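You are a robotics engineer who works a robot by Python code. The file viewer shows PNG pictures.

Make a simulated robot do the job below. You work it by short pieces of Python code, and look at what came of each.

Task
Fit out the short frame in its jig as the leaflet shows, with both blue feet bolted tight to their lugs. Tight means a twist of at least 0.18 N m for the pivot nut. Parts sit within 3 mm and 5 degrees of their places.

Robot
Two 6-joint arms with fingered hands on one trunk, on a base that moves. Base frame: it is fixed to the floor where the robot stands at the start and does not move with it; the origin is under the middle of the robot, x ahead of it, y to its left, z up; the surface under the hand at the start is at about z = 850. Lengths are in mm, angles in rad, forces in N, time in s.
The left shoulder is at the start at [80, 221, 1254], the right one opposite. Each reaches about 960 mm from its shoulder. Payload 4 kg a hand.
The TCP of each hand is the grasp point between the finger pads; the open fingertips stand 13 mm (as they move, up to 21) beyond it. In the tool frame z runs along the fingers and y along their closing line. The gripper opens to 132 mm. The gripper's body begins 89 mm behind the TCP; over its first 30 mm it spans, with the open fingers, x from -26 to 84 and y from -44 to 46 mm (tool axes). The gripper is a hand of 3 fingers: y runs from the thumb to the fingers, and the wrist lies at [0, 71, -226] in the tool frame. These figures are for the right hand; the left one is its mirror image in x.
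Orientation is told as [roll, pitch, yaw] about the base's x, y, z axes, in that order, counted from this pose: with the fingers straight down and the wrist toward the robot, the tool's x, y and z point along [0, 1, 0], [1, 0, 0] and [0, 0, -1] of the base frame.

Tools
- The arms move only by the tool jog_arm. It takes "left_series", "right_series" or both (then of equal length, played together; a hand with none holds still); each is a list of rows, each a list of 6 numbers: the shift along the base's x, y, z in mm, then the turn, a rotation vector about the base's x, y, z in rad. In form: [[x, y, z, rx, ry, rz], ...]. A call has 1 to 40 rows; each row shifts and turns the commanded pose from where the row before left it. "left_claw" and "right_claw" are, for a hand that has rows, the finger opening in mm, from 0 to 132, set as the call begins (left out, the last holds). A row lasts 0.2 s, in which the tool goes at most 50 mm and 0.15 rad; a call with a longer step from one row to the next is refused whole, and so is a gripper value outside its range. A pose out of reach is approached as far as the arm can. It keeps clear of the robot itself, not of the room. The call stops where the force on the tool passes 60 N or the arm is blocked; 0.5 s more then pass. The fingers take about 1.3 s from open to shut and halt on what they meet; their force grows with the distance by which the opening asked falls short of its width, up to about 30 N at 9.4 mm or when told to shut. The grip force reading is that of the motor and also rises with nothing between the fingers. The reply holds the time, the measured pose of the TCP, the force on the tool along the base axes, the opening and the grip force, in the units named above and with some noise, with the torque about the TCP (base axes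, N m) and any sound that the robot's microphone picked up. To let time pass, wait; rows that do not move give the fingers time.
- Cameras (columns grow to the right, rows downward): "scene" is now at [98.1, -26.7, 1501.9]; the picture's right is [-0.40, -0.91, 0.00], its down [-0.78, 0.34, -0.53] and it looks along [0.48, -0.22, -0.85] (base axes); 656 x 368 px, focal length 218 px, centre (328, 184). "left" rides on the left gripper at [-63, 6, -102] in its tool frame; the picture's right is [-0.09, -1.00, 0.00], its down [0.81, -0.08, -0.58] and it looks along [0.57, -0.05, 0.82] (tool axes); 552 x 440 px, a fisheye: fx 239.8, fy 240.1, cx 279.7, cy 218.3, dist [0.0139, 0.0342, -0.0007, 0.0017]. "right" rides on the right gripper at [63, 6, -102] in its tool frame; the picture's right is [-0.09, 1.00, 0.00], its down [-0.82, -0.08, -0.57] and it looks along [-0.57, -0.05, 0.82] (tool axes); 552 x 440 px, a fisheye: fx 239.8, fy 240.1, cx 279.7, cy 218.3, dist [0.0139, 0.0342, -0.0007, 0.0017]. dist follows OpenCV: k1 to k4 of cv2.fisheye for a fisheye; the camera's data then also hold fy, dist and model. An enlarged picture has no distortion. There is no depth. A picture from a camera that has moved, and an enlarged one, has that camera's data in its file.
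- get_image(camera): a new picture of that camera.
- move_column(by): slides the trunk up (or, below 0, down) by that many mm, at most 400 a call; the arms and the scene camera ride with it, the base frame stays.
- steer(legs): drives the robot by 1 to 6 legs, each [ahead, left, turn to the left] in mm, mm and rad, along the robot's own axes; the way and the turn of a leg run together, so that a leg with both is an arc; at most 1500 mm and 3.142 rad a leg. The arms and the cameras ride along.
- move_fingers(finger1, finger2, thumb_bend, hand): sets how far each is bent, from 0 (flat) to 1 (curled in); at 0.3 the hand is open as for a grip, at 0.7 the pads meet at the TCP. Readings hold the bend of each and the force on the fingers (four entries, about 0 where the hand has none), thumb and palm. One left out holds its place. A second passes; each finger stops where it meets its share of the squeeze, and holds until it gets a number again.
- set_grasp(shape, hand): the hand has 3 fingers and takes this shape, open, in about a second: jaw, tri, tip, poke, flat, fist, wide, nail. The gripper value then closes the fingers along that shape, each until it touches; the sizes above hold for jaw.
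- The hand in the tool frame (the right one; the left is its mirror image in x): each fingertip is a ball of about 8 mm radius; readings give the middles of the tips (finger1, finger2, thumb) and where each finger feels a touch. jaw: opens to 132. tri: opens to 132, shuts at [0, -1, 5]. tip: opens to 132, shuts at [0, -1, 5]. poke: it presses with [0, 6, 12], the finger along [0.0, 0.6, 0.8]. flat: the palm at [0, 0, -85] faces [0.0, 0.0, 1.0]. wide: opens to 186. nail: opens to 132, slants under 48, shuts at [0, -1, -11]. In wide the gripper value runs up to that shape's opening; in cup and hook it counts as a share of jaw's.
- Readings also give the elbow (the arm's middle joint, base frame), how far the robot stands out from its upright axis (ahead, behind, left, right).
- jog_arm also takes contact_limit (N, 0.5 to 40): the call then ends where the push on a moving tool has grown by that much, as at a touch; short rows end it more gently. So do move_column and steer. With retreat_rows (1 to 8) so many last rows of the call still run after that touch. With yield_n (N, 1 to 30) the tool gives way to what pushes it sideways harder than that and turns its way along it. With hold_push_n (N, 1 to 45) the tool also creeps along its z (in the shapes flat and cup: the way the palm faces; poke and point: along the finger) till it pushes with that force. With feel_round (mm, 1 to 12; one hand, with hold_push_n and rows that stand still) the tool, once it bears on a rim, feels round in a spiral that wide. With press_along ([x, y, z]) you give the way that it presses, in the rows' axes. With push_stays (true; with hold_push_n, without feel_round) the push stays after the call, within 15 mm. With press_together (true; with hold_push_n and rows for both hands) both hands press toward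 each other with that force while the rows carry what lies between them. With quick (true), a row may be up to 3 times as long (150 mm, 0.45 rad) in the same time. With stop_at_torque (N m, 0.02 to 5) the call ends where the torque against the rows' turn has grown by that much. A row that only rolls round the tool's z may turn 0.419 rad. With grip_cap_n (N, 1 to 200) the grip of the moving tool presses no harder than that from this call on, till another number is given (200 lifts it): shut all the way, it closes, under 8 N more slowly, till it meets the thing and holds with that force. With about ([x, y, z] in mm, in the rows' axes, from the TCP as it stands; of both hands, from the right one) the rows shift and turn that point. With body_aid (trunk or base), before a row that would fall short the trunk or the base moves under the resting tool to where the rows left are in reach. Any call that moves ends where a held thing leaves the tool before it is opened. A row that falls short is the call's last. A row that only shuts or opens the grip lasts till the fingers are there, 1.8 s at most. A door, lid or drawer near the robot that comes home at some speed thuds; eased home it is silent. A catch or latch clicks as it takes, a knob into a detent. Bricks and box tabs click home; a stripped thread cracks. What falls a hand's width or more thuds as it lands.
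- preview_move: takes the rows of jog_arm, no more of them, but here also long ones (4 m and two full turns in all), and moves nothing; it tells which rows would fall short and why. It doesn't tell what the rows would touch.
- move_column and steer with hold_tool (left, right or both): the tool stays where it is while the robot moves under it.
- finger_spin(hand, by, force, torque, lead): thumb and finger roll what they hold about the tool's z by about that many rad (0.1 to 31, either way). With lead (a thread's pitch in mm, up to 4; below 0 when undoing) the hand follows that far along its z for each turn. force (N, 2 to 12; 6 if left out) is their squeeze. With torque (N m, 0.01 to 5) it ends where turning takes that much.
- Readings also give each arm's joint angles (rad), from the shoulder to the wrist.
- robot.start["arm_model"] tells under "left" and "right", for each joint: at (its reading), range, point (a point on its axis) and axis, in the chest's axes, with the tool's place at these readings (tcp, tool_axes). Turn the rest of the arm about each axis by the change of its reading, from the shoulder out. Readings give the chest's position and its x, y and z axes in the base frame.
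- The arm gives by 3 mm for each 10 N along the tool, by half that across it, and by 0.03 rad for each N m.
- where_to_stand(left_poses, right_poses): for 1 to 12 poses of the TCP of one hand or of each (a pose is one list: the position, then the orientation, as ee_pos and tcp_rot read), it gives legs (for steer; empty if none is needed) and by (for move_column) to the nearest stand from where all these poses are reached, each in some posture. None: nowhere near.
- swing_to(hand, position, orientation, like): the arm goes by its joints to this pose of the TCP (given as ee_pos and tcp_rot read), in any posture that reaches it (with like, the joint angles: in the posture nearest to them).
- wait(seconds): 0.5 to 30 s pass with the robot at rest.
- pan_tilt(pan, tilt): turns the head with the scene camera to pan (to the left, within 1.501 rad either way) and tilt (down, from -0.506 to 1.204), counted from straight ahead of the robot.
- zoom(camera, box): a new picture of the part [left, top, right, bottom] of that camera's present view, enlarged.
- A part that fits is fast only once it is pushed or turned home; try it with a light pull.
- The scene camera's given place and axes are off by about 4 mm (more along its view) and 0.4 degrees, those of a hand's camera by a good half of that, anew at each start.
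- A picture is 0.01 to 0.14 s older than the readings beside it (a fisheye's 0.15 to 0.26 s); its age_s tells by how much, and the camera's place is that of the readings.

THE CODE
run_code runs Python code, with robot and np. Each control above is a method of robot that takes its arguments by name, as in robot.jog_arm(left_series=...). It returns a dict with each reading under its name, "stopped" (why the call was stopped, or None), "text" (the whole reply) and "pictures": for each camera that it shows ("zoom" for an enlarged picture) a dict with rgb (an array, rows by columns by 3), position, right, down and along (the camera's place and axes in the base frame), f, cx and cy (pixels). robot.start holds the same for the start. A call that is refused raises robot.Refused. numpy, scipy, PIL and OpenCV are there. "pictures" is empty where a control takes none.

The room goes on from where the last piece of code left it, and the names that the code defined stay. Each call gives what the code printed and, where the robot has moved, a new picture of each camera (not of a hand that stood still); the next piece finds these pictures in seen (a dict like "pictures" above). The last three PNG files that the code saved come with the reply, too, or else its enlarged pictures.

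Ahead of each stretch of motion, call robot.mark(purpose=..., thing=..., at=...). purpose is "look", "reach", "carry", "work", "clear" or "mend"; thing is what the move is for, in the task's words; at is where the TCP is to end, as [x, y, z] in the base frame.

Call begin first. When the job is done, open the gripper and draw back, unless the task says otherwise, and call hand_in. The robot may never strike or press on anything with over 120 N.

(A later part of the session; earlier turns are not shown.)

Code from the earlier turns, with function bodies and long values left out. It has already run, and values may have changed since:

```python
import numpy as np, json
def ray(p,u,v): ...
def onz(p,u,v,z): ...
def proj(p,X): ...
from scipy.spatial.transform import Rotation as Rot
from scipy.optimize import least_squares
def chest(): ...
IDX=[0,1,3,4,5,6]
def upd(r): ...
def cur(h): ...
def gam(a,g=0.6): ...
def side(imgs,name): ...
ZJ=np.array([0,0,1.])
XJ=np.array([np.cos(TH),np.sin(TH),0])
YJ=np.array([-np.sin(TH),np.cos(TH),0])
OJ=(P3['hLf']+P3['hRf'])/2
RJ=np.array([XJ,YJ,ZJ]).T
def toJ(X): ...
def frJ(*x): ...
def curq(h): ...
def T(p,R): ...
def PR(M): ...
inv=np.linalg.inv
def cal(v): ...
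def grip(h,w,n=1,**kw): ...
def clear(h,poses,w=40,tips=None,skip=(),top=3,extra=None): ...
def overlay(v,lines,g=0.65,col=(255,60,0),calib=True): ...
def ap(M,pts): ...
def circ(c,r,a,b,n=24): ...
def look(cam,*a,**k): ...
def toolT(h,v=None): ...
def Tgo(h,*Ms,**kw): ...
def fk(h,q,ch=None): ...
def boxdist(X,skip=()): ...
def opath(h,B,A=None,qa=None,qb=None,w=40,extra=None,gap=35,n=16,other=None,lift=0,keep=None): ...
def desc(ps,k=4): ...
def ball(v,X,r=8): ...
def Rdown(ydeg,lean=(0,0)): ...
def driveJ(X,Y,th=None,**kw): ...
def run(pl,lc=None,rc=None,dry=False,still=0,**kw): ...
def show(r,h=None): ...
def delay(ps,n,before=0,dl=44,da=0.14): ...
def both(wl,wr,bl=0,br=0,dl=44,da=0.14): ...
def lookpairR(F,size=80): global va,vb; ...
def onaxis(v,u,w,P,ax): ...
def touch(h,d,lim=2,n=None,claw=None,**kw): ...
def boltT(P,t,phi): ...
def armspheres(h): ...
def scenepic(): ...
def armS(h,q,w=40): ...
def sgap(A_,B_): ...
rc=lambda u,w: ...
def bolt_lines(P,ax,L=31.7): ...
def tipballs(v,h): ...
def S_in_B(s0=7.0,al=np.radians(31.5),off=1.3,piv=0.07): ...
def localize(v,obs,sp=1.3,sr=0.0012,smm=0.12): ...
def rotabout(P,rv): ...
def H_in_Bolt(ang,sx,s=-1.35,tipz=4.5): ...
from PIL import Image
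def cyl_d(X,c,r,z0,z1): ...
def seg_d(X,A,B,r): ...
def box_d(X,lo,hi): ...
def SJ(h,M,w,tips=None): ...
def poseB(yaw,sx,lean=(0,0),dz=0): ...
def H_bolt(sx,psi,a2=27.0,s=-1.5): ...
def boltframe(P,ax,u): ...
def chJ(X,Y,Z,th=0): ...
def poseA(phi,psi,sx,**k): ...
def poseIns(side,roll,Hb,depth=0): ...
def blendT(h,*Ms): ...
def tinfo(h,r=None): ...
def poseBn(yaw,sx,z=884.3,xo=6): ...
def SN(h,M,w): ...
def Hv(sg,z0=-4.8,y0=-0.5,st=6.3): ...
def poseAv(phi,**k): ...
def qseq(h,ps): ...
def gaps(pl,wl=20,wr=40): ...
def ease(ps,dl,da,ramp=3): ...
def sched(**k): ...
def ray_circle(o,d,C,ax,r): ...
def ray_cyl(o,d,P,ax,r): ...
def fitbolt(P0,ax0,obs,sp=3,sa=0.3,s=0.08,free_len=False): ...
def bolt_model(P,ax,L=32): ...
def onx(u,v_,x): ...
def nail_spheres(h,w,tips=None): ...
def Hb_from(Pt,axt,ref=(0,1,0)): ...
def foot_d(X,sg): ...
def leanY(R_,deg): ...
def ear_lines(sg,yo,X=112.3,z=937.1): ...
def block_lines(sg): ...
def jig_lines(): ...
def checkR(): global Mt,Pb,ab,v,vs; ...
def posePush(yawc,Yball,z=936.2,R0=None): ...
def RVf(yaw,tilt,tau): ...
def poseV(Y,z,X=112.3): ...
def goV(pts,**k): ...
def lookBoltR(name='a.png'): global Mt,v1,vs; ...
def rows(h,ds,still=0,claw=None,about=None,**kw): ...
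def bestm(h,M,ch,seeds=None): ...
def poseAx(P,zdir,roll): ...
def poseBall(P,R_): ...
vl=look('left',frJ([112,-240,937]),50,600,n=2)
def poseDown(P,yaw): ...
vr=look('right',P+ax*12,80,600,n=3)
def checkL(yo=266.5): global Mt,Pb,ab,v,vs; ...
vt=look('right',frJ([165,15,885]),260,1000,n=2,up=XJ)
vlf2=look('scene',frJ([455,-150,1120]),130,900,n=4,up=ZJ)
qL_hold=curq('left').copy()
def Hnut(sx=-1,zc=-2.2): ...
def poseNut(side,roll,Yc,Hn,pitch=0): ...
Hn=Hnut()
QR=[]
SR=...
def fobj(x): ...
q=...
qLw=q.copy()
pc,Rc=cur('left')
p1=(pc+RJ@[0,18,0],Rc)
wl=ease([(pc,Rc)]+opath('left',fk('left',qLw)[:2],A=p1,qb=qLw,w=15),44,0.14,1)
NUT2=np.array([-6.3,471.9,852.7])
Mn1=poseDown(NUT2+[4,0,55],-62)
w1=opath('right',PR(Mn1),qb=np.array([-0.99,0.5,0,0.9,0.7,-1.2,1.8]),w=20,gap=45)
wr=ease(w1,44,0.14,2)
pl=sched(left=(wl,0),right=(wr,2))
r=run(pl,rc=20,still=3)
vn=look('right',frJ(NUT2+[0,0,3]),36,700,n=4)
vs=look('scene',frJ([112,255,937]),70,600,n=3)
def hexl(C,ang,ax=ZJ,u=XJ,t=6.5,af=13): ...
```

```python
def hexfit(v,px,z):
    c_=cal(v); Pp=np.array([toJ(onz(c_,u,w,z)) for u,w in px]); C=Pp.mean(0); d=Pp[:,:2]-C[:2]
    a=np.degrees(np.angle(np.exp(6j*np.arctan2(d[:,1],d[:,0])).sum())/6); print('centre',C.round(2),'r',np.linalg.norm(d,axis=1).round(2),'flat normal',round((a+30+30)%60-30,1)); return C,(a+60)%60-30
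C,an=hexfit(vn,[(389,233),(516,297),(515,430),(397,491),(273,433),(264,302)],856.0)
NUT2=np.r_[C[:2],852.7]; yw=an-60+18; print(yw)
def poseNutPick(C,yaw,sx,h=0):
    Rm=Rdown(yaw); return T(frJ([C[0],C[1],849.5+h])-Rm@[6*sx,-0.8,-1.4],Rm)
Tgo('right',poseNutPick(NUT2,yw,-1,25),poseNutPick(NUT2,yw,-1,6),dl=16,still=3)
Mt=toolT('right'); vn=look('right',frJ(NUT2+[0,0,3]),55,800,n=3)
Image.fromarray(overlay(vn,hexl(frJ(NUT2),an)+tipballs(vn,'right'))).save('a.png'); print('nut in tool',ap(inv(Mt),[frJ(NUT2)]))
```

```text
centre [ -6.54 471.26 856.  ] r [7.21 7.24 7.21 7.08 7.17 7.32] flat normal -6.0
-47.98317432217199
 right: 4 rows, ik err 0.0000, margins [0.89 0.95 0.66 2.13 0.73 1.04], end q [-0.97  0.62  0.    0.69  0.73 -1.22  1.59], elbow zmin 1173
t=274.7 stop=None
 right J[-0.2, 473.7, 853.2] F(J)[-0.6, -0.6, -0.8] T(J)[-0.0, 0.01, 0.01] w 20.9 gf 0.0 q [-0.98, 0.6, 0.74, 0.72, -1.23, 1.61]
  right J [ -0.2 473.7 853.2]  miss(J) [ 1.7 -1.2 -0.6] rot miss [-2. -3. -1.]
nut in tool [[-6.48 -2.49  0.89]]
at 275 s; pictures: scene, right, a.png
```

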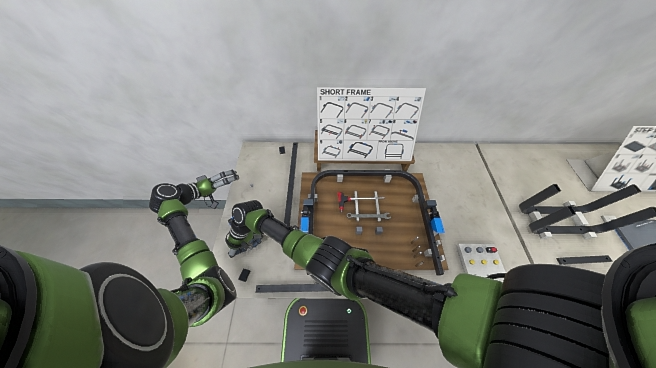

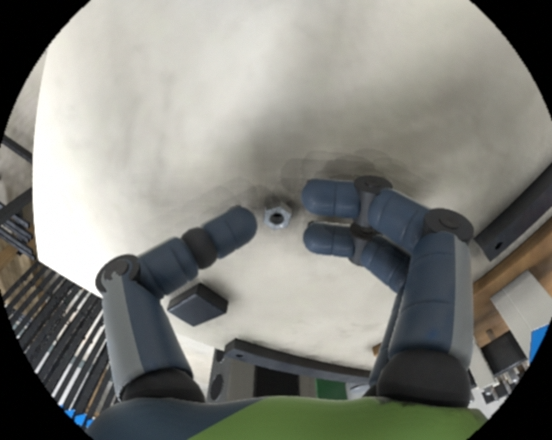

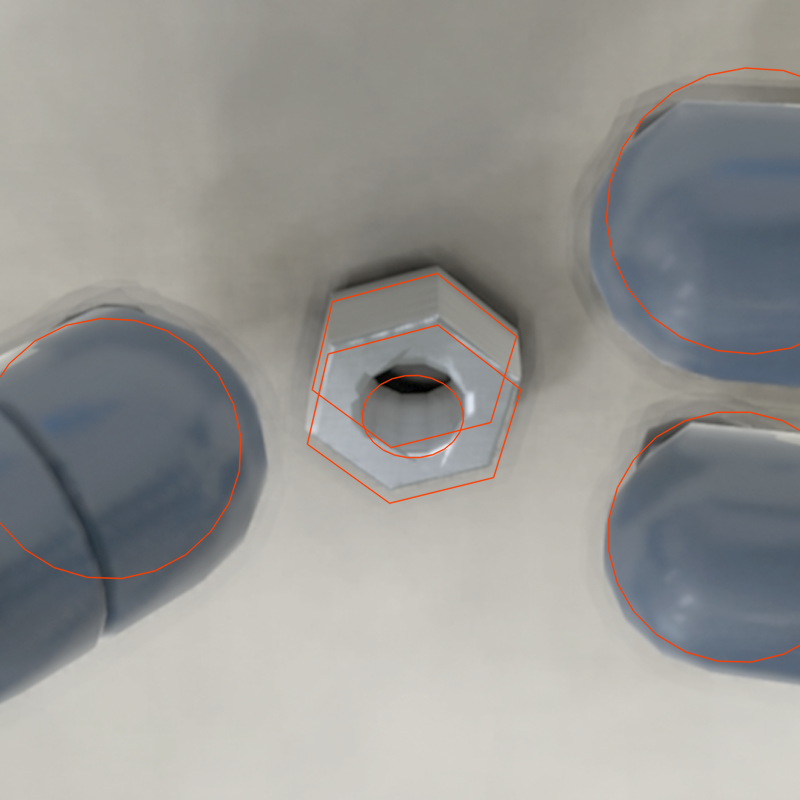

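```python
r=rows('right',[(-0.9,1.0,-2.5),(0,0,-2),(0,0,-2)],contact_limit=3); tinfo('right',r)
r=grip('right',0,grip_cap_n=5,hold_push_n=3); tinfo('right',r)
Mt=toolT('right'); v1=look('right',ap(Mt,[[-6,-0.5,-4]])[0],40,600,n=2)
robot.mark(purpose='carry',thing='nut for the left bolt',at=frJ([110,228,942]).round().tolist())
r=rows('right',[(0,0,6),(0,0,8)],still=3); tinfo('right',r)
Mt=toolT('right'); v2=look('right',ap(Mt,[[-6,-0.5,-4]])[0],40,600,n=2)
side([gam(v1['rgb'],0.65),gam(v2['rgb'],0.65)],'a.png')
```

```text
t=275.8 stop=None
 right J[-1.8, 474.5, 849.1] F(J)[-0.7, -0.4, 2.3] T(J)[0.03, 0.03, 0.04] w 21.0 gf 0.1 q [-0.98, 0.62, 0.69, 0.73, -1.21, 1.58]
  tipsJ [[19.5, 469.3, 860.3], [1.5, 454.1, 860.2], [-13.5, 488.7, 862.0]] TCP [ -1.8 474.8 849. ]
   ['right_touch: [-, -, [-0.8, -17.2, -2.9]]'] tips [[12.2, 18.4, -11.2], [-11.4, 17.7, -11.1], [0.6, -18.1, -13.0]] F [0.0, 0.0, 0.0, 0.1, 2.3, 0.1]
t=277.2 stop=None
 right J[-1.5, 474.5, 849.1] F(J)[-0.3, 0.8, 1.7] T(J)[-0.07, 0.01, 0.0] w 4.4 gf 5.4 q [-0.98, 0.62, 0.69, 0.72, -1.21, 1.59]
  tips [[11.3, 6.8, -12.1], [-12.4, 11.0, -10.2], [0.7, -11.0, -12.5]] forces [0.1, 3.8, 0.0, 0.0, 3.8, 0.0]
  tipsJ [[11.4, 477.4, 861.2], [-3.4, 458.4, 859.2], [-8.4, 483.5, 861.5]] TCP [ -1.5 474.9 849. ]
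   ['right_touch: [-, [-7.2, 5.6, -4.7], [-1.6, -5.9, -8.9]]'] tips [[11.3, 6.8, -12.1], [-12.4, 11.0, -10.2], [0.7, -11.0, -12.5]] F [0.1, 3.8, 0.0, 0.0, 3.8, 0.0]
t=278.3 stop=None
 right J[-1.9, 475.1, 860.5] F(J)[0.2, -0.1, -0.2] T(J)[-0.02, -0.02, 0.03] w 2.9 gf 4.9 q [-0.98, 0.6, 0.77, 0.71, -1.25, 1.63]
  tipsJ [[12.0, 479.4, 873.6], [-3.6, 459.7, 871.3], [-8.1, 483.3, 872.4]] TCP [ -1.2 475.6 861. ]
   ['right_touch: [-, [-6.6, 5.0, -3.1], [-5.3, -7.4, -2.5]]'] tips [[12.4, 6.0, -12.5], [-12.3, 10.3, -10.3], [0.1, -10.3, -11.4]] F [0.0, 2.6, 0.1, 0.1, 2.8, 0.1]
at 278 s; pictures: scene, right, a.png
```

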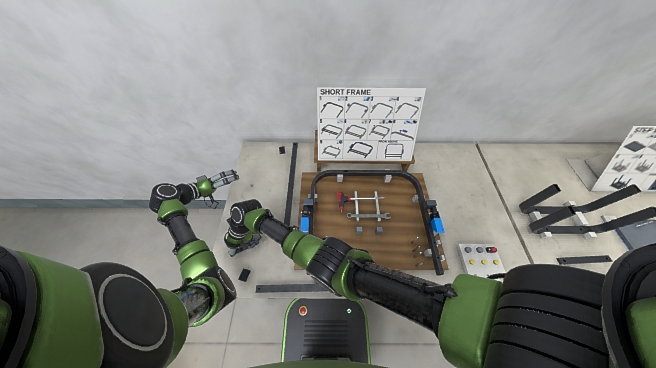

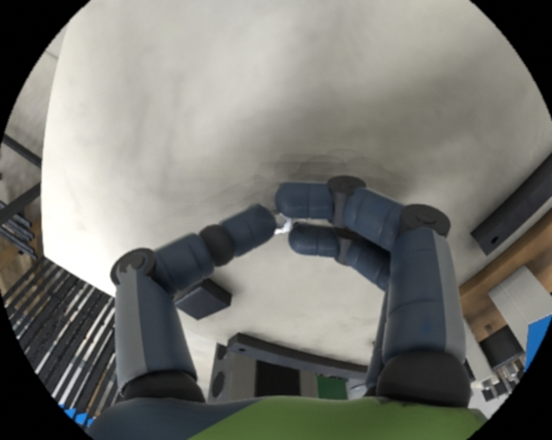

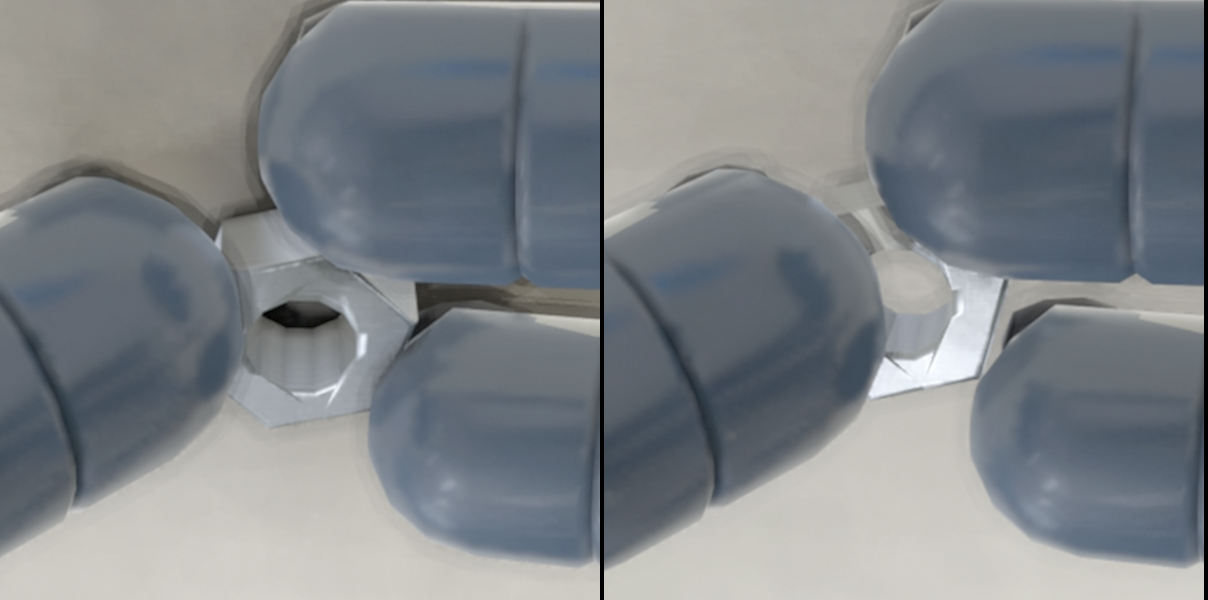

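```python
Mt=toolT('right'); v2=look('right',ap(Mt,[[-6,-1.5,-1]])[0],24,900,n=4)
Image.fromarray(gam(v2['rgb'],0.8)).save('a.png')
vs=look('scene',ap(Mt,[[-6,-1.5,-1]])[0],70,500,n=4); Image.fromarray(gam(vs['rgb'],0.7)).save('b.png')
```

```text
at 278 s; pictures: a.png, b.png
```

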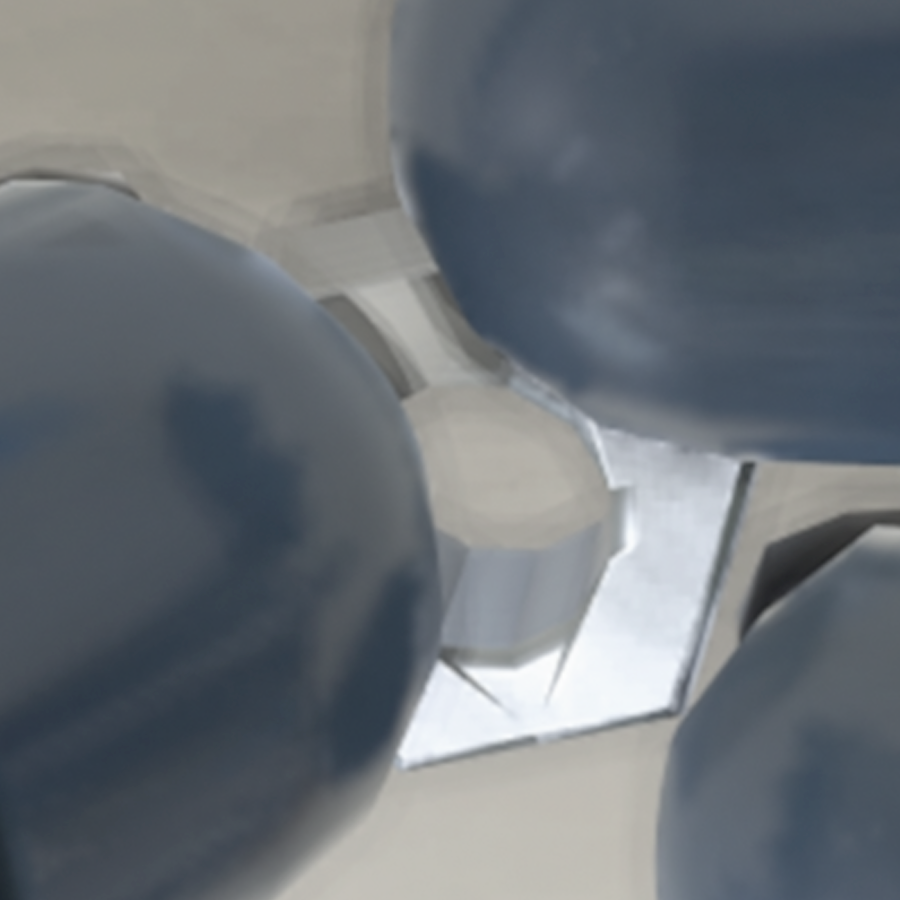

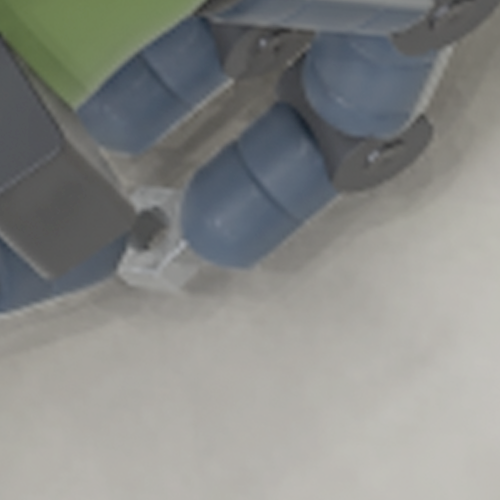

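```python
def nutpts(M,af=12.7,t=6.5):
    a=np.radians(30+60*np.arange(7)); ring=np.c_[np.cos(a),np.sin(a),0*a]*af/np.sqrt(3)
    return [ap(M,ring+[0,0,-t/2]),ap(M,ring+[0,0,t/2]),ap(M,circ([0,0,-t/2],3.8,[1,0,0],[0,1,0])),ap(M,circ([0,0,t/2],3.4,[1,0,0],[0,1,0]))]
def fitnut(M0,obs,sp=2.5,sa=0.3,af=12.7):
    """obs: (cal view, kind, data, pixels, sigma): 'v' vertex k on face z; 'e' edge k..k+1 on face z; 'c' circle (z,r); 'p' axis point z"""
    def vert(k,z): a=np.radians(30+60*k); return np.array([np.cos(a)*af/np.sqrt(3),np.sin(a)*af/np.sqrt(3),z])
    def mk(x): return M0@T(x[:3],Rot.from_rotvec(x[3:]).as_matrix())
    R_=[(k,dat,[ray(v_,*p_) for p_ in px],w) for v_,k,dat,px,w in obs]
    def f(x):
        M=mk(x); r=[]
        for k,dat,rs,w in R_:
            for o,d in rs:
                if k in'vp': e=ap(M,[vert(*dat) if k=='v' else [0,0,dat]])[0]-o; r+=list((e-d*(e@d))/w)
                elif k=='e': A_,B_=ap(M,[vert(*dat),vert(dat[0]+1,dat[1])]); n=np.cross(d,B_-A_); r.append((A_-o)@n/np.linalg.norm(n)/w)
                else: r.append(ray_circle(o,d,ap(M,[[0,0,dat[0]]])[0],M[:3,2],dat[1])/w)
        return np.r_[r,x[:3]/sp,x[3:]/sa]
    s=least_squares(f,np.zeros(6),x_scale=[1,1,1,.05,.05,.05]); print(' res',s.fun[:-6].round(1),'sd',np.sqrt(np.diag(np.linalg.inv(s.jac.T@s.jac))).round(2)); return mk(s.x)
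c2=cal(v2); cs=cal(vs)
n0=np.array([-np.sin(0.3),np.cos(0.3),0]); z0=np.array([-0.24,0,0.97]); n0-=z0*(n0@z0); n0/=np.linalg.norm(n0)
N0=Mt@T([-6.5,-1.3,-1],np.array([n0,np.cross(z0,n0),z0]).T)
print([proj(c2,p_).round() for p_ in nutpts(N0)[0][:6]])
```

```text
[array([707., 688.]), array([436., 767.]), array([220., 591.]), array([273., 326.]), array([553., 240.]), array([771., 426.])]
at 278 s; pictures: none, as the robot has not moved
```

```python
obs=[(c2,'v',(0,-3.25),[(680,713)],0.1),(c2,'v',(1,-3.25),[(402,768)],0.1),(c2,'e',(5,-3.25),[(750,468),(715,590)],0.1),(c2,'e',(3,-3.25),[(325,298),(430,272)],0.15),
     (c2,'e',(3,3.25),[(290,228),(385,208)],0.25),(c2,'c',(3.25,3.4),[(440,528),(470,547),(535,549),(600,522)],0.15),(c2,'c',(-3.25,3.8),[(445,652),(515,664),(562,645),(430,385),(500,385),(580,425)],0.2),
     (cs,'p',-3.25,[(150,229)],0.8)]
N=fitnut(N0,obs); Nut_t=inv(Mt)@N; print(Nut_t.round(2))
side([overlay(v2,nutpts(N),g=0.8),overlay(vs,nutpts(N)+tipballs(vs,'right'))],'a.png')
```

```text
res [-0.7 -0.   0.5 -0.7 -0.6  0.8 -0.2 -0.1  0.1  0.4  1.1  0.9  0.1  0.9  0.3  0.7 -0.2  1.3  1.2 -1.  -0.9 -0.2 -0.3 -0.  -0.1] sd [0.09 0.25 0.61 0.01 0.02 0.01]
[[-0.29 -0.92 -0.26 -5.96]
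 [ 0.94 -0.32  0.12 -1.41]
 [-0.19 -0.21  0.96 -2.15]
 [ 0.    0.    0.    1.  ]]
at 278 s; pictures: a.png
```

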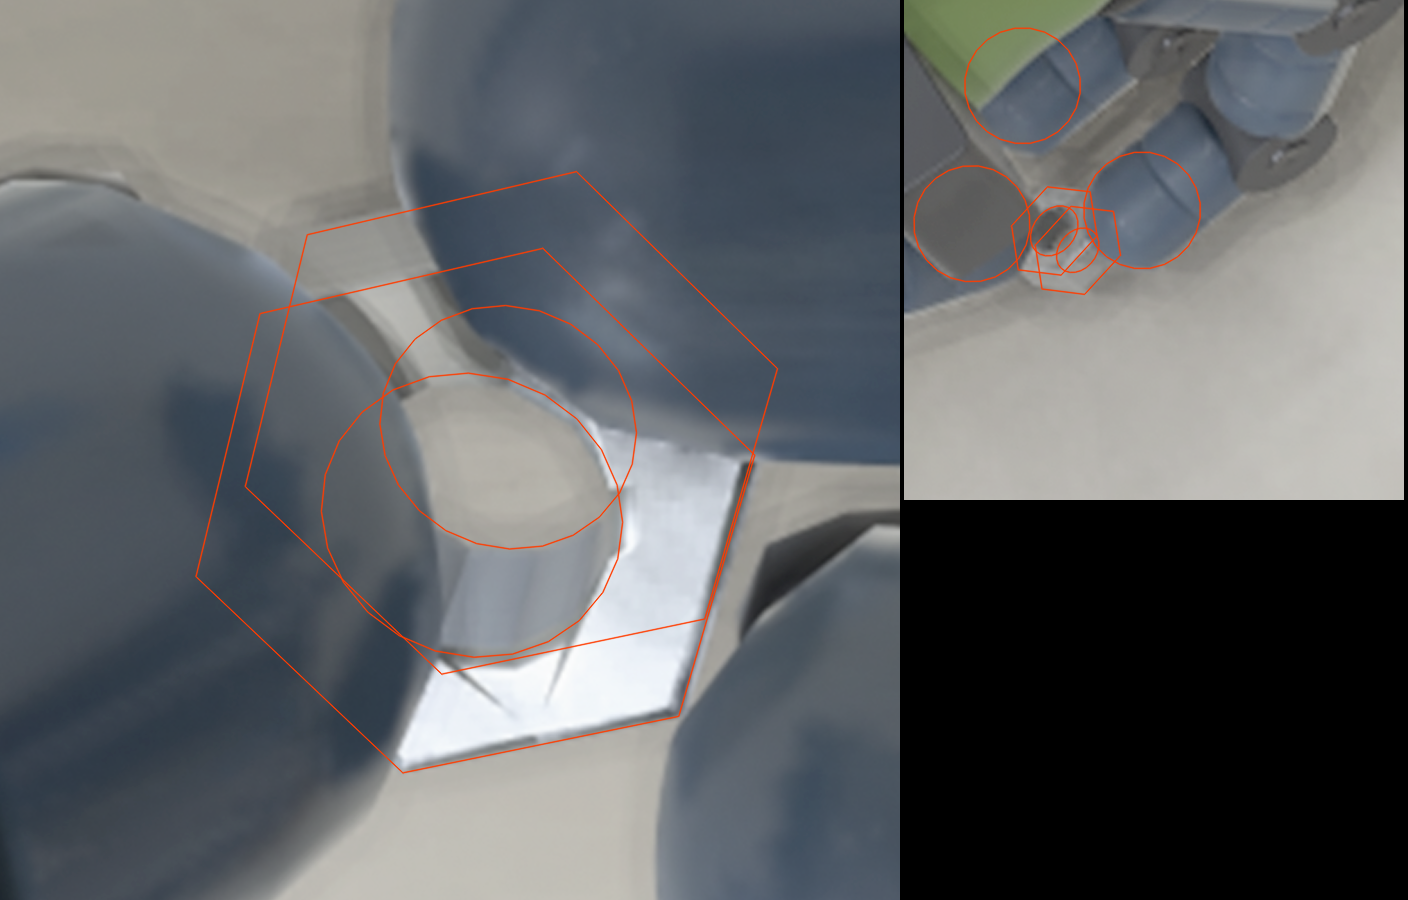

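```python
NutF=ap(Nut_t,[[0,0,3.25]])[0]; print('front face centre',NutF)
def poseR(roll,Yf,Pt=None):
    M=poseAx([0,0,0],[0,1,0],roll); R_=M[:3,:3]; return T(frJ([112.3,Yf,937.1])-R_@(NutF if Pt is None else Pt),R_)
HEAD_T=np.array([-6.2,-0.9,-2.9])
def poseL(roll,Yh):
    R_=poseAx([0,0,0],[0,-1,0],roll)[:3,:3]; return T(frJ([112.3,Yh,937.1])-R_@HEAD_T,R_)
for ro in(50,55,60,145,150): print(ro,bestm('left',poseL(ro,266.5),chest()))
Mr1=poseR(36,226.5); Mr0=poseR(36,200); Mr0[:3,3]+=[0,0,12]
pc,Rc=cur('right'); nutS=np.array([[-6,-1,0,8.]])
w1=opath('right',PR(Mr0),A=(pc+[0,0,20],Rc),qb=np.array([-0.14,0.27,0,0.95,1.04,-1.85,-1.0]),w=4,extra=nutS,gap=40)
wr=ease([(pc,Rc)]+w1+[PR(Mr1)],40,0.12,2)
Ml1=poseL(56,279); Ml0=poseL(62,305)
w2=opath('left',PR(Ml0),qb=np.array([0.3,0.2,0,1.15,0.75,-1.9,-1.5]),w=8,gap=35)
wl=ease(w2+[PR(Ml1)],40,0.12,2)
pl=sched(left=(wl,len(wr)-len(wl)),right=(wr,0)); print(len(wl),len(wr),gaps(pl,8,4)); clear('right',pl['right'][2:-4],4,extra=nutS); clear('left',pl['left'][:-3],8)
print([round(float((lambda X,r_:(foot_d(X,1)-r_).min())(*SN('right',T(*p_),4)))) for p_ in wr])
run(pl,lc=8,dry=True)
```

```text
front face centre [-6.81 -1.02  0.96]
50 (0.05, [0.22, 0.28, 0.0, 0.97, 0.79, -1.96, -1.43])
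55 (0.08, [0.22, 0.25, 0.0, 1.01, 0.79, -1.92, -1.48])
60 (0.12, [0.22, 0.23, 0.0, 1.05, 0.79, -1.88, -1.53])
145 (0.21, [0.28, -0.03, 0.0, 1.34, 1.26, -1.19, -2.79])
150 (0.1, [0.29, -0.03, 0.0, 1.33, 1.33, -1.17, -2.9])
14 22 [53, 46, 40, 47, 61, 65, 82, 106, 137, 149, 153, 153, 157, 161, 165, 163, 158, 145, 120, 87, 49, 26]
 clear right [('table', (24.8, 0, 14)), ('blockL', (37.7, 9, 32)), ('tubeL', (54.9, 10, 14))]
 clear left [('table', (44.1, 18, 38)), ('earL', (44.2, 18, 0)), ('blockL', (49.3, 18, 14))]
[149, 153, 143, 123, 101, 84, 66, 53, 49, 43, 42, 42, 43, 42, 45, 50, 53, 55, 51, 37, 19, 7]
 left: 21 rows, ik err 0.0000, margins [1.19 0.65 0.97 1.97 0.08 0.97], end q [ 0.25  0.26  0.    1.01  0.77 -1.93 -1.51], elbow zmin 1124
 right: 21 rows, ik err 0.0000, margins [0.89 0.69 0.7  1.83 0.07 1.35], end q [-0.11  0.26  0.    0.98  1.03 -1.86 -1.02], elbow zmin 1129
every row is in reach
at 278 s; pictures: scene
```

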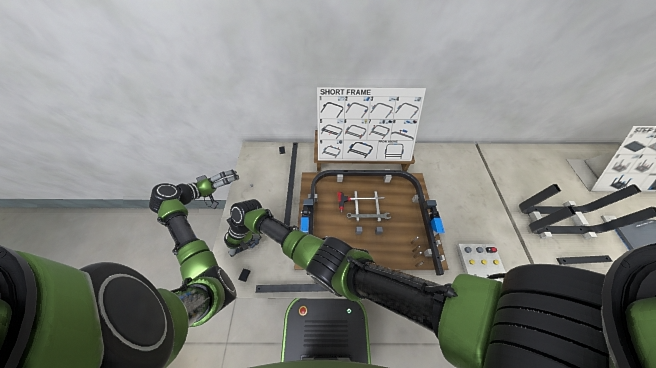

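```python
r=run(pl,lc=8,still=3); tinfo('right',r); tinfo('left',r)
def lookNut(sg=1,name='a.png',tipY=234.0):
    global MtR,MtL,vr,vl,vs
    hi,ho=('right','left') if sg>0 else ('left','right')
    Mi_=toolT(hi); N=Mi_@Nut_t; print('nut front J',toJ(ap(N,[[0,0,3.25]])[0]).round(2),'axis',(RJ.T@N[:3,2]).round(2))
    Mo_=toolT(ho); print('head place of outer hand',toJ(ap(Mo_,[HEAD_T*[sg,1,1]])[0]).round(2))
    vr=look(hi,frJ([112.3,sg*232,937]),42,700,n=3); vl=look(ho,frJ([112.3,sg*268,937]),45,600,n=2); vs=look('scene',frJ([112,sg*250,937]),80,700,n=4)
    bl=bolt_model(frJ([112.3,sg*(tipY+32),937.1]),-sg*YJ)
    side([overlay(vr,nutpts(N)[:2]+bl[-1:]+ear_lines(sg,265.5)[3:4],g=0.5),overlay(vl,bl[:1]+ear_lines(sg,265.5)[:1],g=0.45),gam(vs['rgb'],0.6)],name)
lookNut()
```

```text
left: 21 rows, ik err 0.0000, margins [1.19 0.65 0.97 1.97 0.08 0.97], end q [ 0.25  0.26  0.    1.01  0.77 -1.93 -1.51], elbow zmin 1124
 right: 21 rows, ik err 0.0000, margins [0.89 0.69 0.7  1.83 0.07 1.35], end q [-0.11  0.26  0.    0.98  1.03 -1.86 -1.02], elbow zmin 1129
t=283.6 stop=None
 left J[118.2, 275.5, 936.1] F(J)[-0.1, -0.0, 0.5] T(J)[-0.01, -0.0, 0.0] w 8.6 gf 0.0 q [0.25, 0.24, 1.04, 0.77, -1.94, -1.5]
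 right J[108.3, 224.5, 942.6] F(J)[-0.5, 0.2, -0.5] T(J)[-0.02, 0.02, 0.0] w 3.0 gf 5.0 q [-0.11, 0.24, 1.01, 1.03, -1.86, -1.01]
  left J [118.2 275.5 936.1]  miss(J) [ 0.3 -0.6  1.7] rot miss [ 3. -3. -0.]
  right J [108.3 224.5 942.6]  miss(J) [-0.9 -1.  -0.6] rot miss [ 1. -2. -0.]
  tipsJ [[106.1, 211.8, 957.0], [124.1, 214.0, 939.6], [100.3, 210.8, 937.6]] TCP [108.5 224.3 943.4]
   ['right_touch: [-, [-7.1, 4.9, -2.4], [-4.9, -8.3, -2.6]]'] tips [[12.4, 6.0, -12.5], [-12.3, 10.3, -10.3], [0.1, -10.1, -13.5]] F [0.1, 2.7, 0.0, 0.0, 2.7, 0.1]
  tipsJ [[115.1, 284.9, 953.2], [135.6, 286.1, 938.8], [110.8, 288.1, 923.9]] TCP [118.6 275.4 935.8]
   [] tips [[-12.5, 12.5, -9.5], [12.5, 12.0, -10.7], [0.2, -14.2, -12.6]] F [0.0, 0.0, 0.0, 0.0, 0.1, 0.1]
nut front J [111.71 225.25 937.34] axis [ 0.25  0.96 -0.14]
head place of outer hand [112.91 278.31 938.5 ]
at 284 s; pictures: scene, right, left
```

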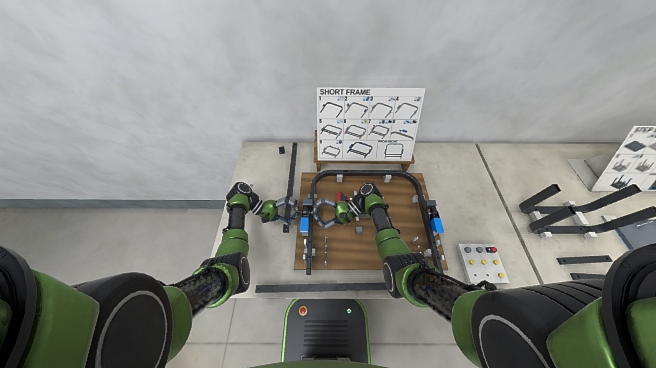

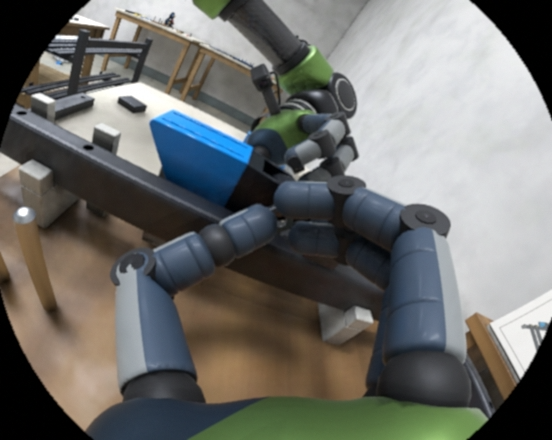

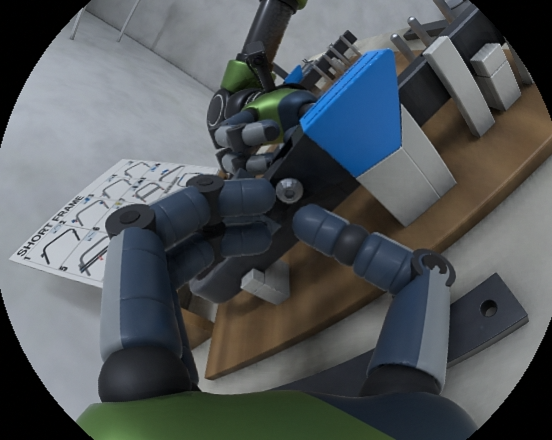

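```python
def lookNut(sg=1,tipY=234.0,ov=True):
    global vr,vl,vs
    hi,ho=('right','left') if sg>0 else ('left','right')
    Mi_=toolT(hi); N=Mi_@Nut_t; print('nut front J',toJ(ap(N,[[0,0,3.25]])[0]).round(2),'axis',(RJ.T@N[:3,2]).round(2))
    Mo_=toolT(ho); print('head place of outer hand',toJ(ap(Mo_,[HEAD_T*[sg,1,1]])[0]).round(2))
    vr=look(hi,frJ([112.3,sg*232,937]),42,700,n=3); vl=look(ho,frJ([112.3,sg*268,937]),45,700,n=2); vs=look('scene',frJ([112,sg*250,937]),80,900,n=4)
    bl=bolt_model(frJ([112.3,sg*(tipY+32),937.1]),-sg*YJ)
    side([overlay(vr,(nutpts(N)[:2] if ov else [])+bl[-1:]+ear_lines(sg,265.5)[3:4],g=0.5),overlay(vl,bl[:1]+ear_lines(sg,265.5)[:1],g=0.45)],'a.png'); Image.fromarray(gam(vs['rgb'],0.6)[200:700]).save('b.png')
lookNut()
```

```text
nut front J [111.71 225.25 937.34] axis [ 0.25  0.96 -0.14]
head place of outer hand [112.91 278.31 938.5 ]
at 284 s; pictures: a.png, b.png
```

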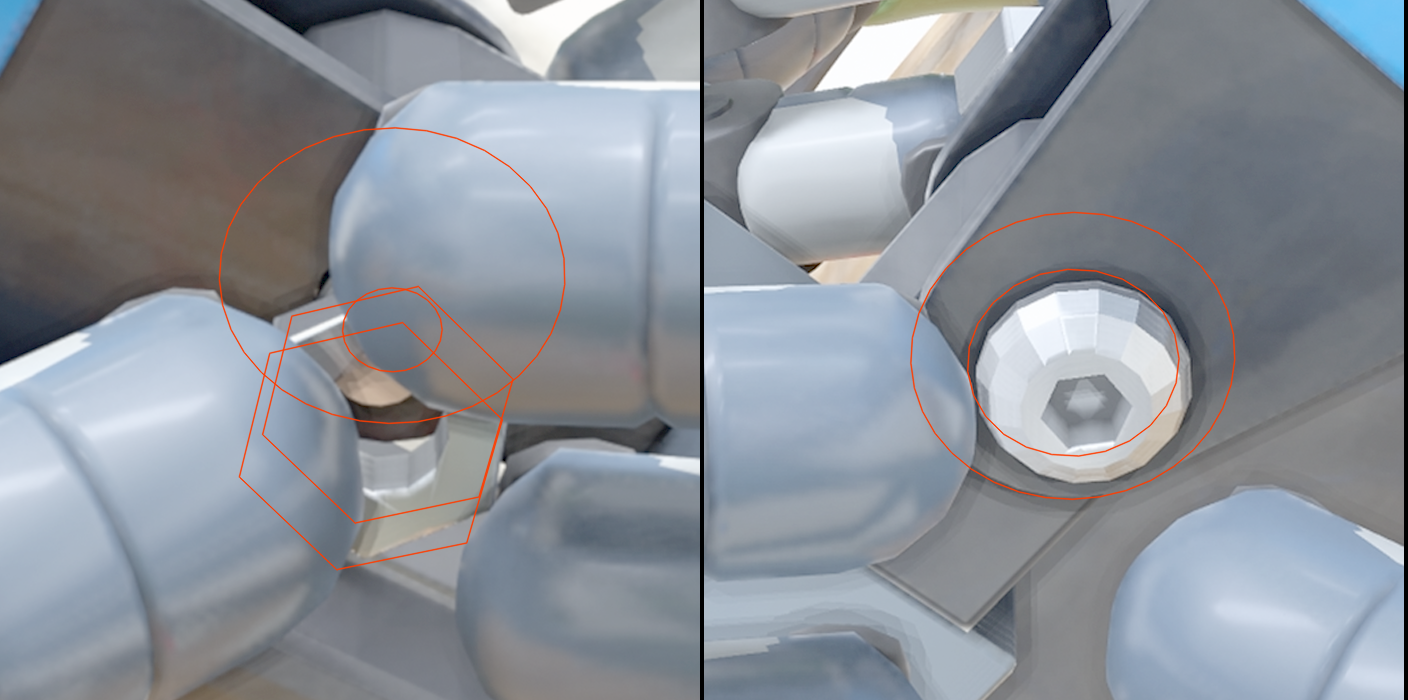

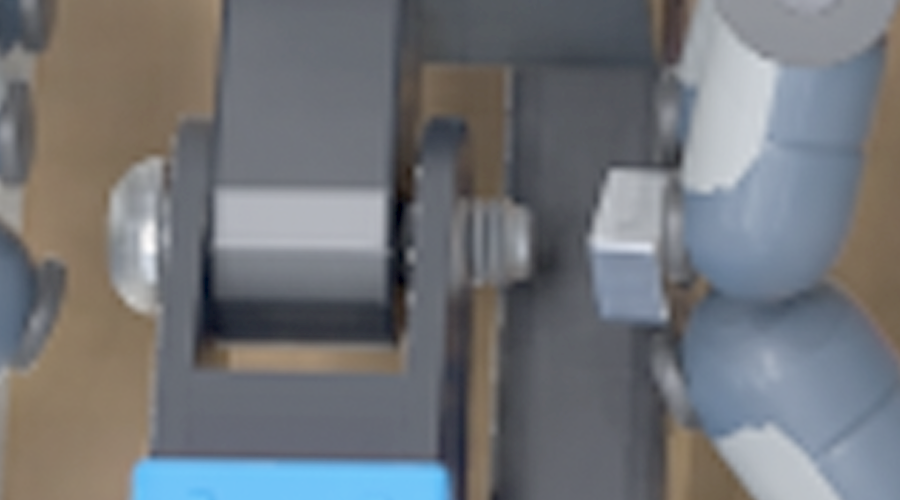

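```python
def rows2(dl,dr,still=0,lc=None,rc=None,**kw):
    f=lambda ds:[np.r_[RJ@np.array(d[:3],float),RJ@np.array(d[3:] if len(d)>3 else [0,0,0],float)].round(4).tolist() for d in ds]+[[0]*6]*still
    a=dict(left_series=f(dl),right_series=f(dr))
    if lc is not None: a['left_claw']=lc
    if rc is not None: a['right_claw']=rc
    return show(robot.jog_arm(**a,**kw))
robot.mark(purpose='work',thing='start the nut on the left bolt',at=frJ([109,232,941]).round().tolist())
r=rows2([(-0.2,-3.5,-2.4),(0,-3,0),(0,-2,0)],[(1.2,1.5,-1.4),(0,1.5,0),(0,1,0)],still=3); tinfo('right',r)
lookNut()
```

```text
t=284.9 stop=None
 left J[118.3, 267.5, 932.5] F(J)[0.1, 0.6, 0.3] T(J)[-0.03, -0.03, 0.02] w 8.6 gf 0.1 q [0.23, 0.24, 1.03, 0.78, -1.92, -1.5]
 right J[108.9, 229.2, 943.1] F(J)[-0.3, -0.2, 0.6] T(J)[-0.0, 0.01, 0.0] w 2.6 gf 5.3 q [-0.12, 0.25, 0.99, 1.03, -1.85, -1.01]
  tipsJ [[106.6, 216.3, 956.3], [124.6, 218.5, 938.9], [100.1, 217.0, 936.9]] TCP [109.1 228.8 942.7]
   ['right_touch: [-, [-7.0, 4.5, -3.4], [-5.4, -8.1, -3.1]]'] tips [[12.4, 6.0, -12.5], [-12.3, 10.3, -10.3], [0.6, -10.6, -11.8]] F [0.0, 3.4, 0.1, 0.0, 3.3, 0.0]
nut front J [112.25 229.72 936.6 ] axis [ 0.25  0.96 -0.14]
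head place of outer hand [112.15 270.4  935.07]
at 285 s; pictures: scene, right, left, a.png, b.png
```

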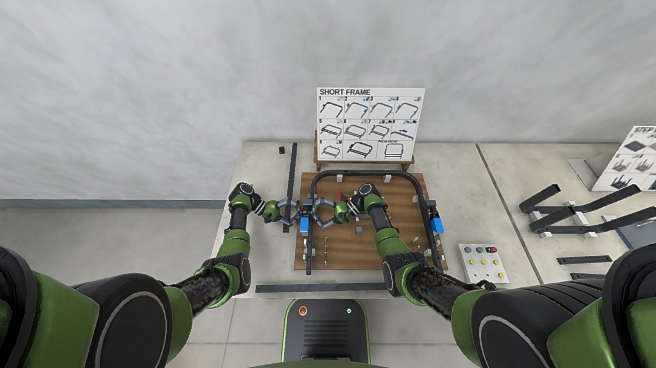

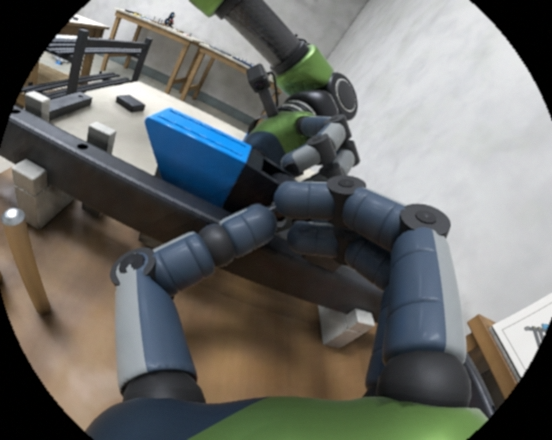

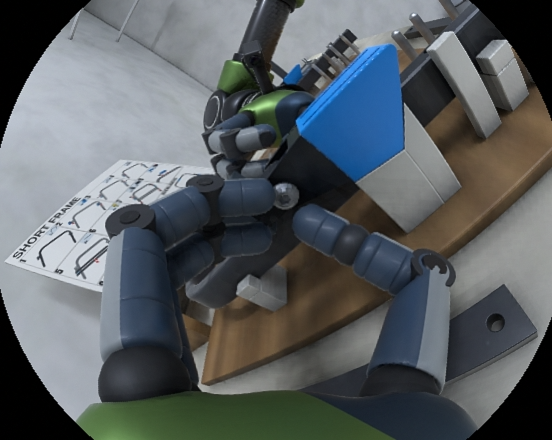

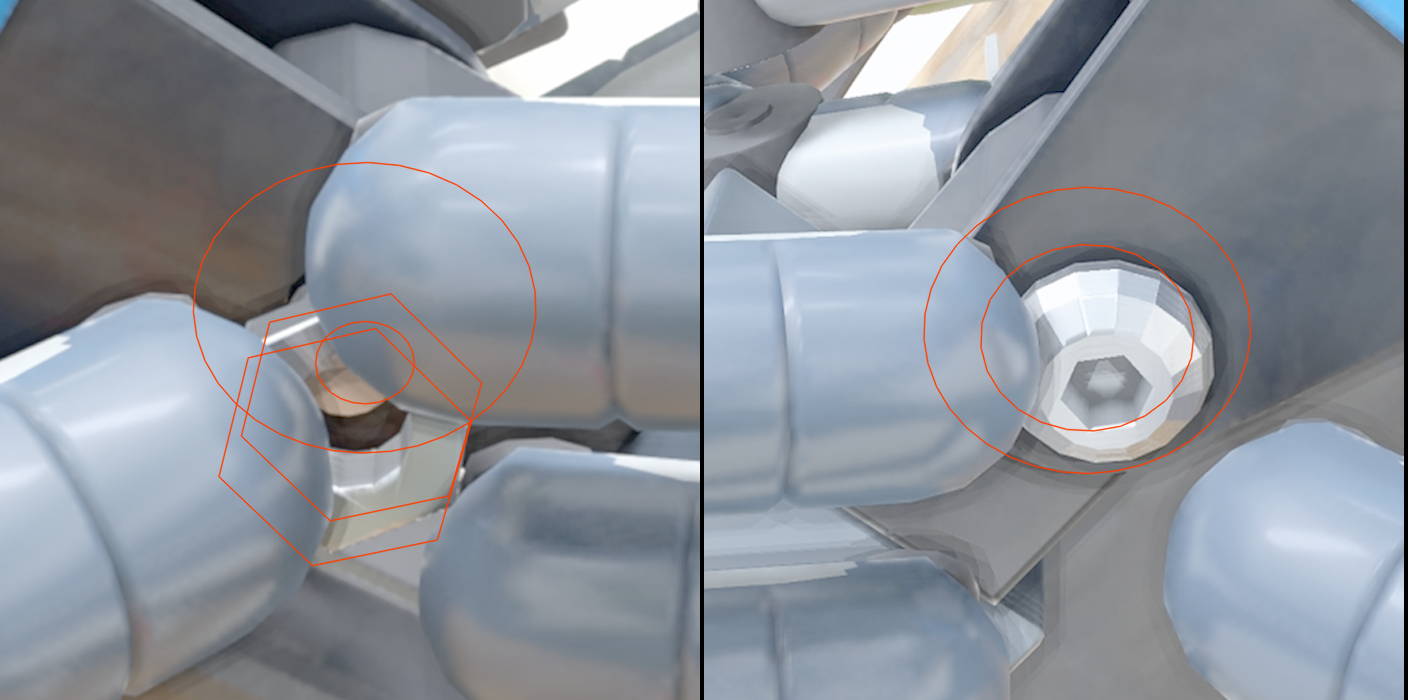

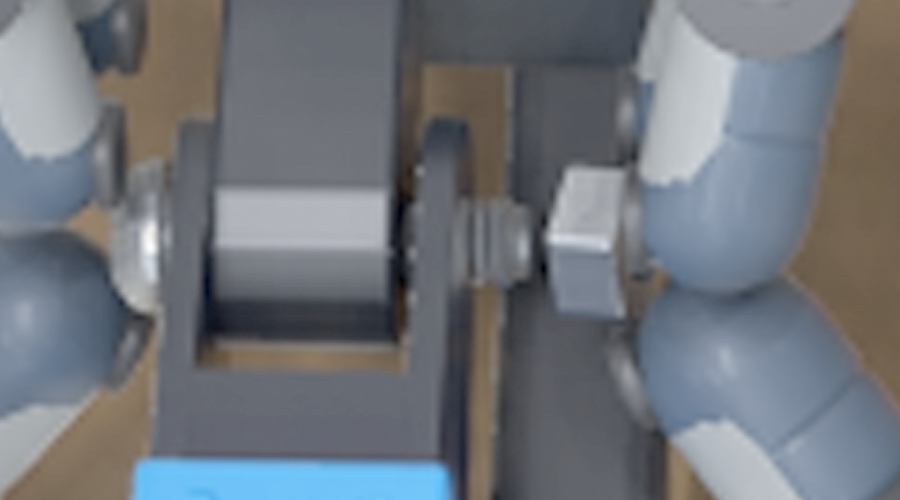

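```python
r=rows('left',[(0.6,-1.5,0.1),(0,-1.5,0),(0,-1.5,0),(0,-1,0)],contact_limit=2.5); tinfo('left',r)
r=grip('left',0,grip_cap_n=8); tinfo('left',r)
r=rows('right',[(-0.45,1.2,0.6),(0,1.2,0),(0,1.2,0),(0,1.2,0)],contact_limit=3,still=2); tinfo('right',r); tinfo('left',r)
r=robot.wait(seconds=0.5); upd(r); print(RJ.T@r['right_mean force'],RJ.T@r['left_mean force'])
lookNut()
```

```text
t=286.2 stop=None
 left J[120.1, 263.2, 931.4] F(J)[-0.7, 2.0, 0.4] T(J)[-0.04, 0.0, 0.01] w 8.6 gf 0.0 q [0.22, 0.24, 1.03, 0.79, -1.92, -1.49]
  tipsJ [[116.2, 272.5, 948.9], [136.7, 273.8, 934.5], [112.9, 274.7, 920.2]] TCP [119.6 263.1 931.5]
   ['left_touch: [-, -, [-3.1, -11.6, -1.7]]'] tips [[-12.5, 12.5, -9.5], [12.5, 12.0, -10.7], [0.7, -13.2, -11.5]] F [0.0, 0.1, 0.0, 0.0, 2.2, 0.0]
t=287.9 stop=None
 left J[119.6, 262.3, 932.0] F(J)[0.8, 1.2, 0.8] T(J)[0.02, 0.0, -0.03] w 0.0 gf 3.6 q [0.22, 0.24, 1.03, 0.79, -1.92, -1.49]
  tips [[-11.8, 8.9, -11.6], [12.1, 6.2, -11.1], [0.4, -6.9, -13.1]] forces [3.9, 0.0, 0.0, 0.0, 5.2, 0.0]
  tipsJ [[114.8, 274.6, 946.0], [133.1, 274.1, 930.4], [116.1, 276.2, 926.1]] TCP [119.6 263.  932. ]
   ['left_touch: [[-10.7, 4.2, -6.5], -, [-4.8, -5.1, -6.4]]'] tips [[-11.8, 8.9, -11.6], [12.1, 6.2, -11.1], [0.4, -6.9, -13.1]] F [3.9, 0.0, 0.0, 0.0, 5.2, 0.0]
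t=289.4 stop=stopped in row 5 (right hand): the force on the tool changed by as much as was asked; the commanded pose now lies on the row's line, as far along as the tool got
 right J[109.5, 230.8, 942.5] F(J)[-1.5, -2.0, -1.1] T(J)[0.01, 0.02, -0.07] w 0.8 gf 5.2 q [-0.13, 0.25, 1.0, 1.03, -1.85, -1.0]
  >> stopped in row 5 (right hand): the force on the tool changed by as much as was asked; the commanded pose now lies on the row's line, as far along as the tool got
  tipsJ [[106.5, 218.9, 954.9], [124.0, 220.6, 939.0], [100.1, 219.0, 936.2]] TCP [109.5 230.6 942.4]
   ['right_touch: [-, [-9.0, 10.6, -4.1], [-5.4, -9.5, -1.1]]'] tips [[11.9, 5.0, -11.7], [-11.3, 9.7, -10.0], [0.5, -11.2, -11.6]] F [0.0, 7.4, 0.1, 0.1, 5.0, 0.0]
  tipsJ [[114.8, 274.8, 945.9], [133.2, 274.3, 930.3], [116.1, 276.3, 926.0]] TCP [119.7 263.2 931.9]
   ['left_touch: [[-10.5, 4.0, -5.1], -, [-4.3, -5.2, -4.6]]'] tips [[-11.8, 8.9, -11.6], [12.1, 6.2, -11.1], [0.4, -6.9, -13.1]] F [4.0, 0.0, 0.0, 0.1, 5.5, 0.0]
[-1.59 -2.43 -0.98] [0.63 1.43 0.01]
nut front J [112.57 231.42 936.29] axis [ 0.25  0.96 -0.14]
head place of outer hand [114.   266.12 934.67]
at 290 s; pictures: scene, left, a.png, b.png
```

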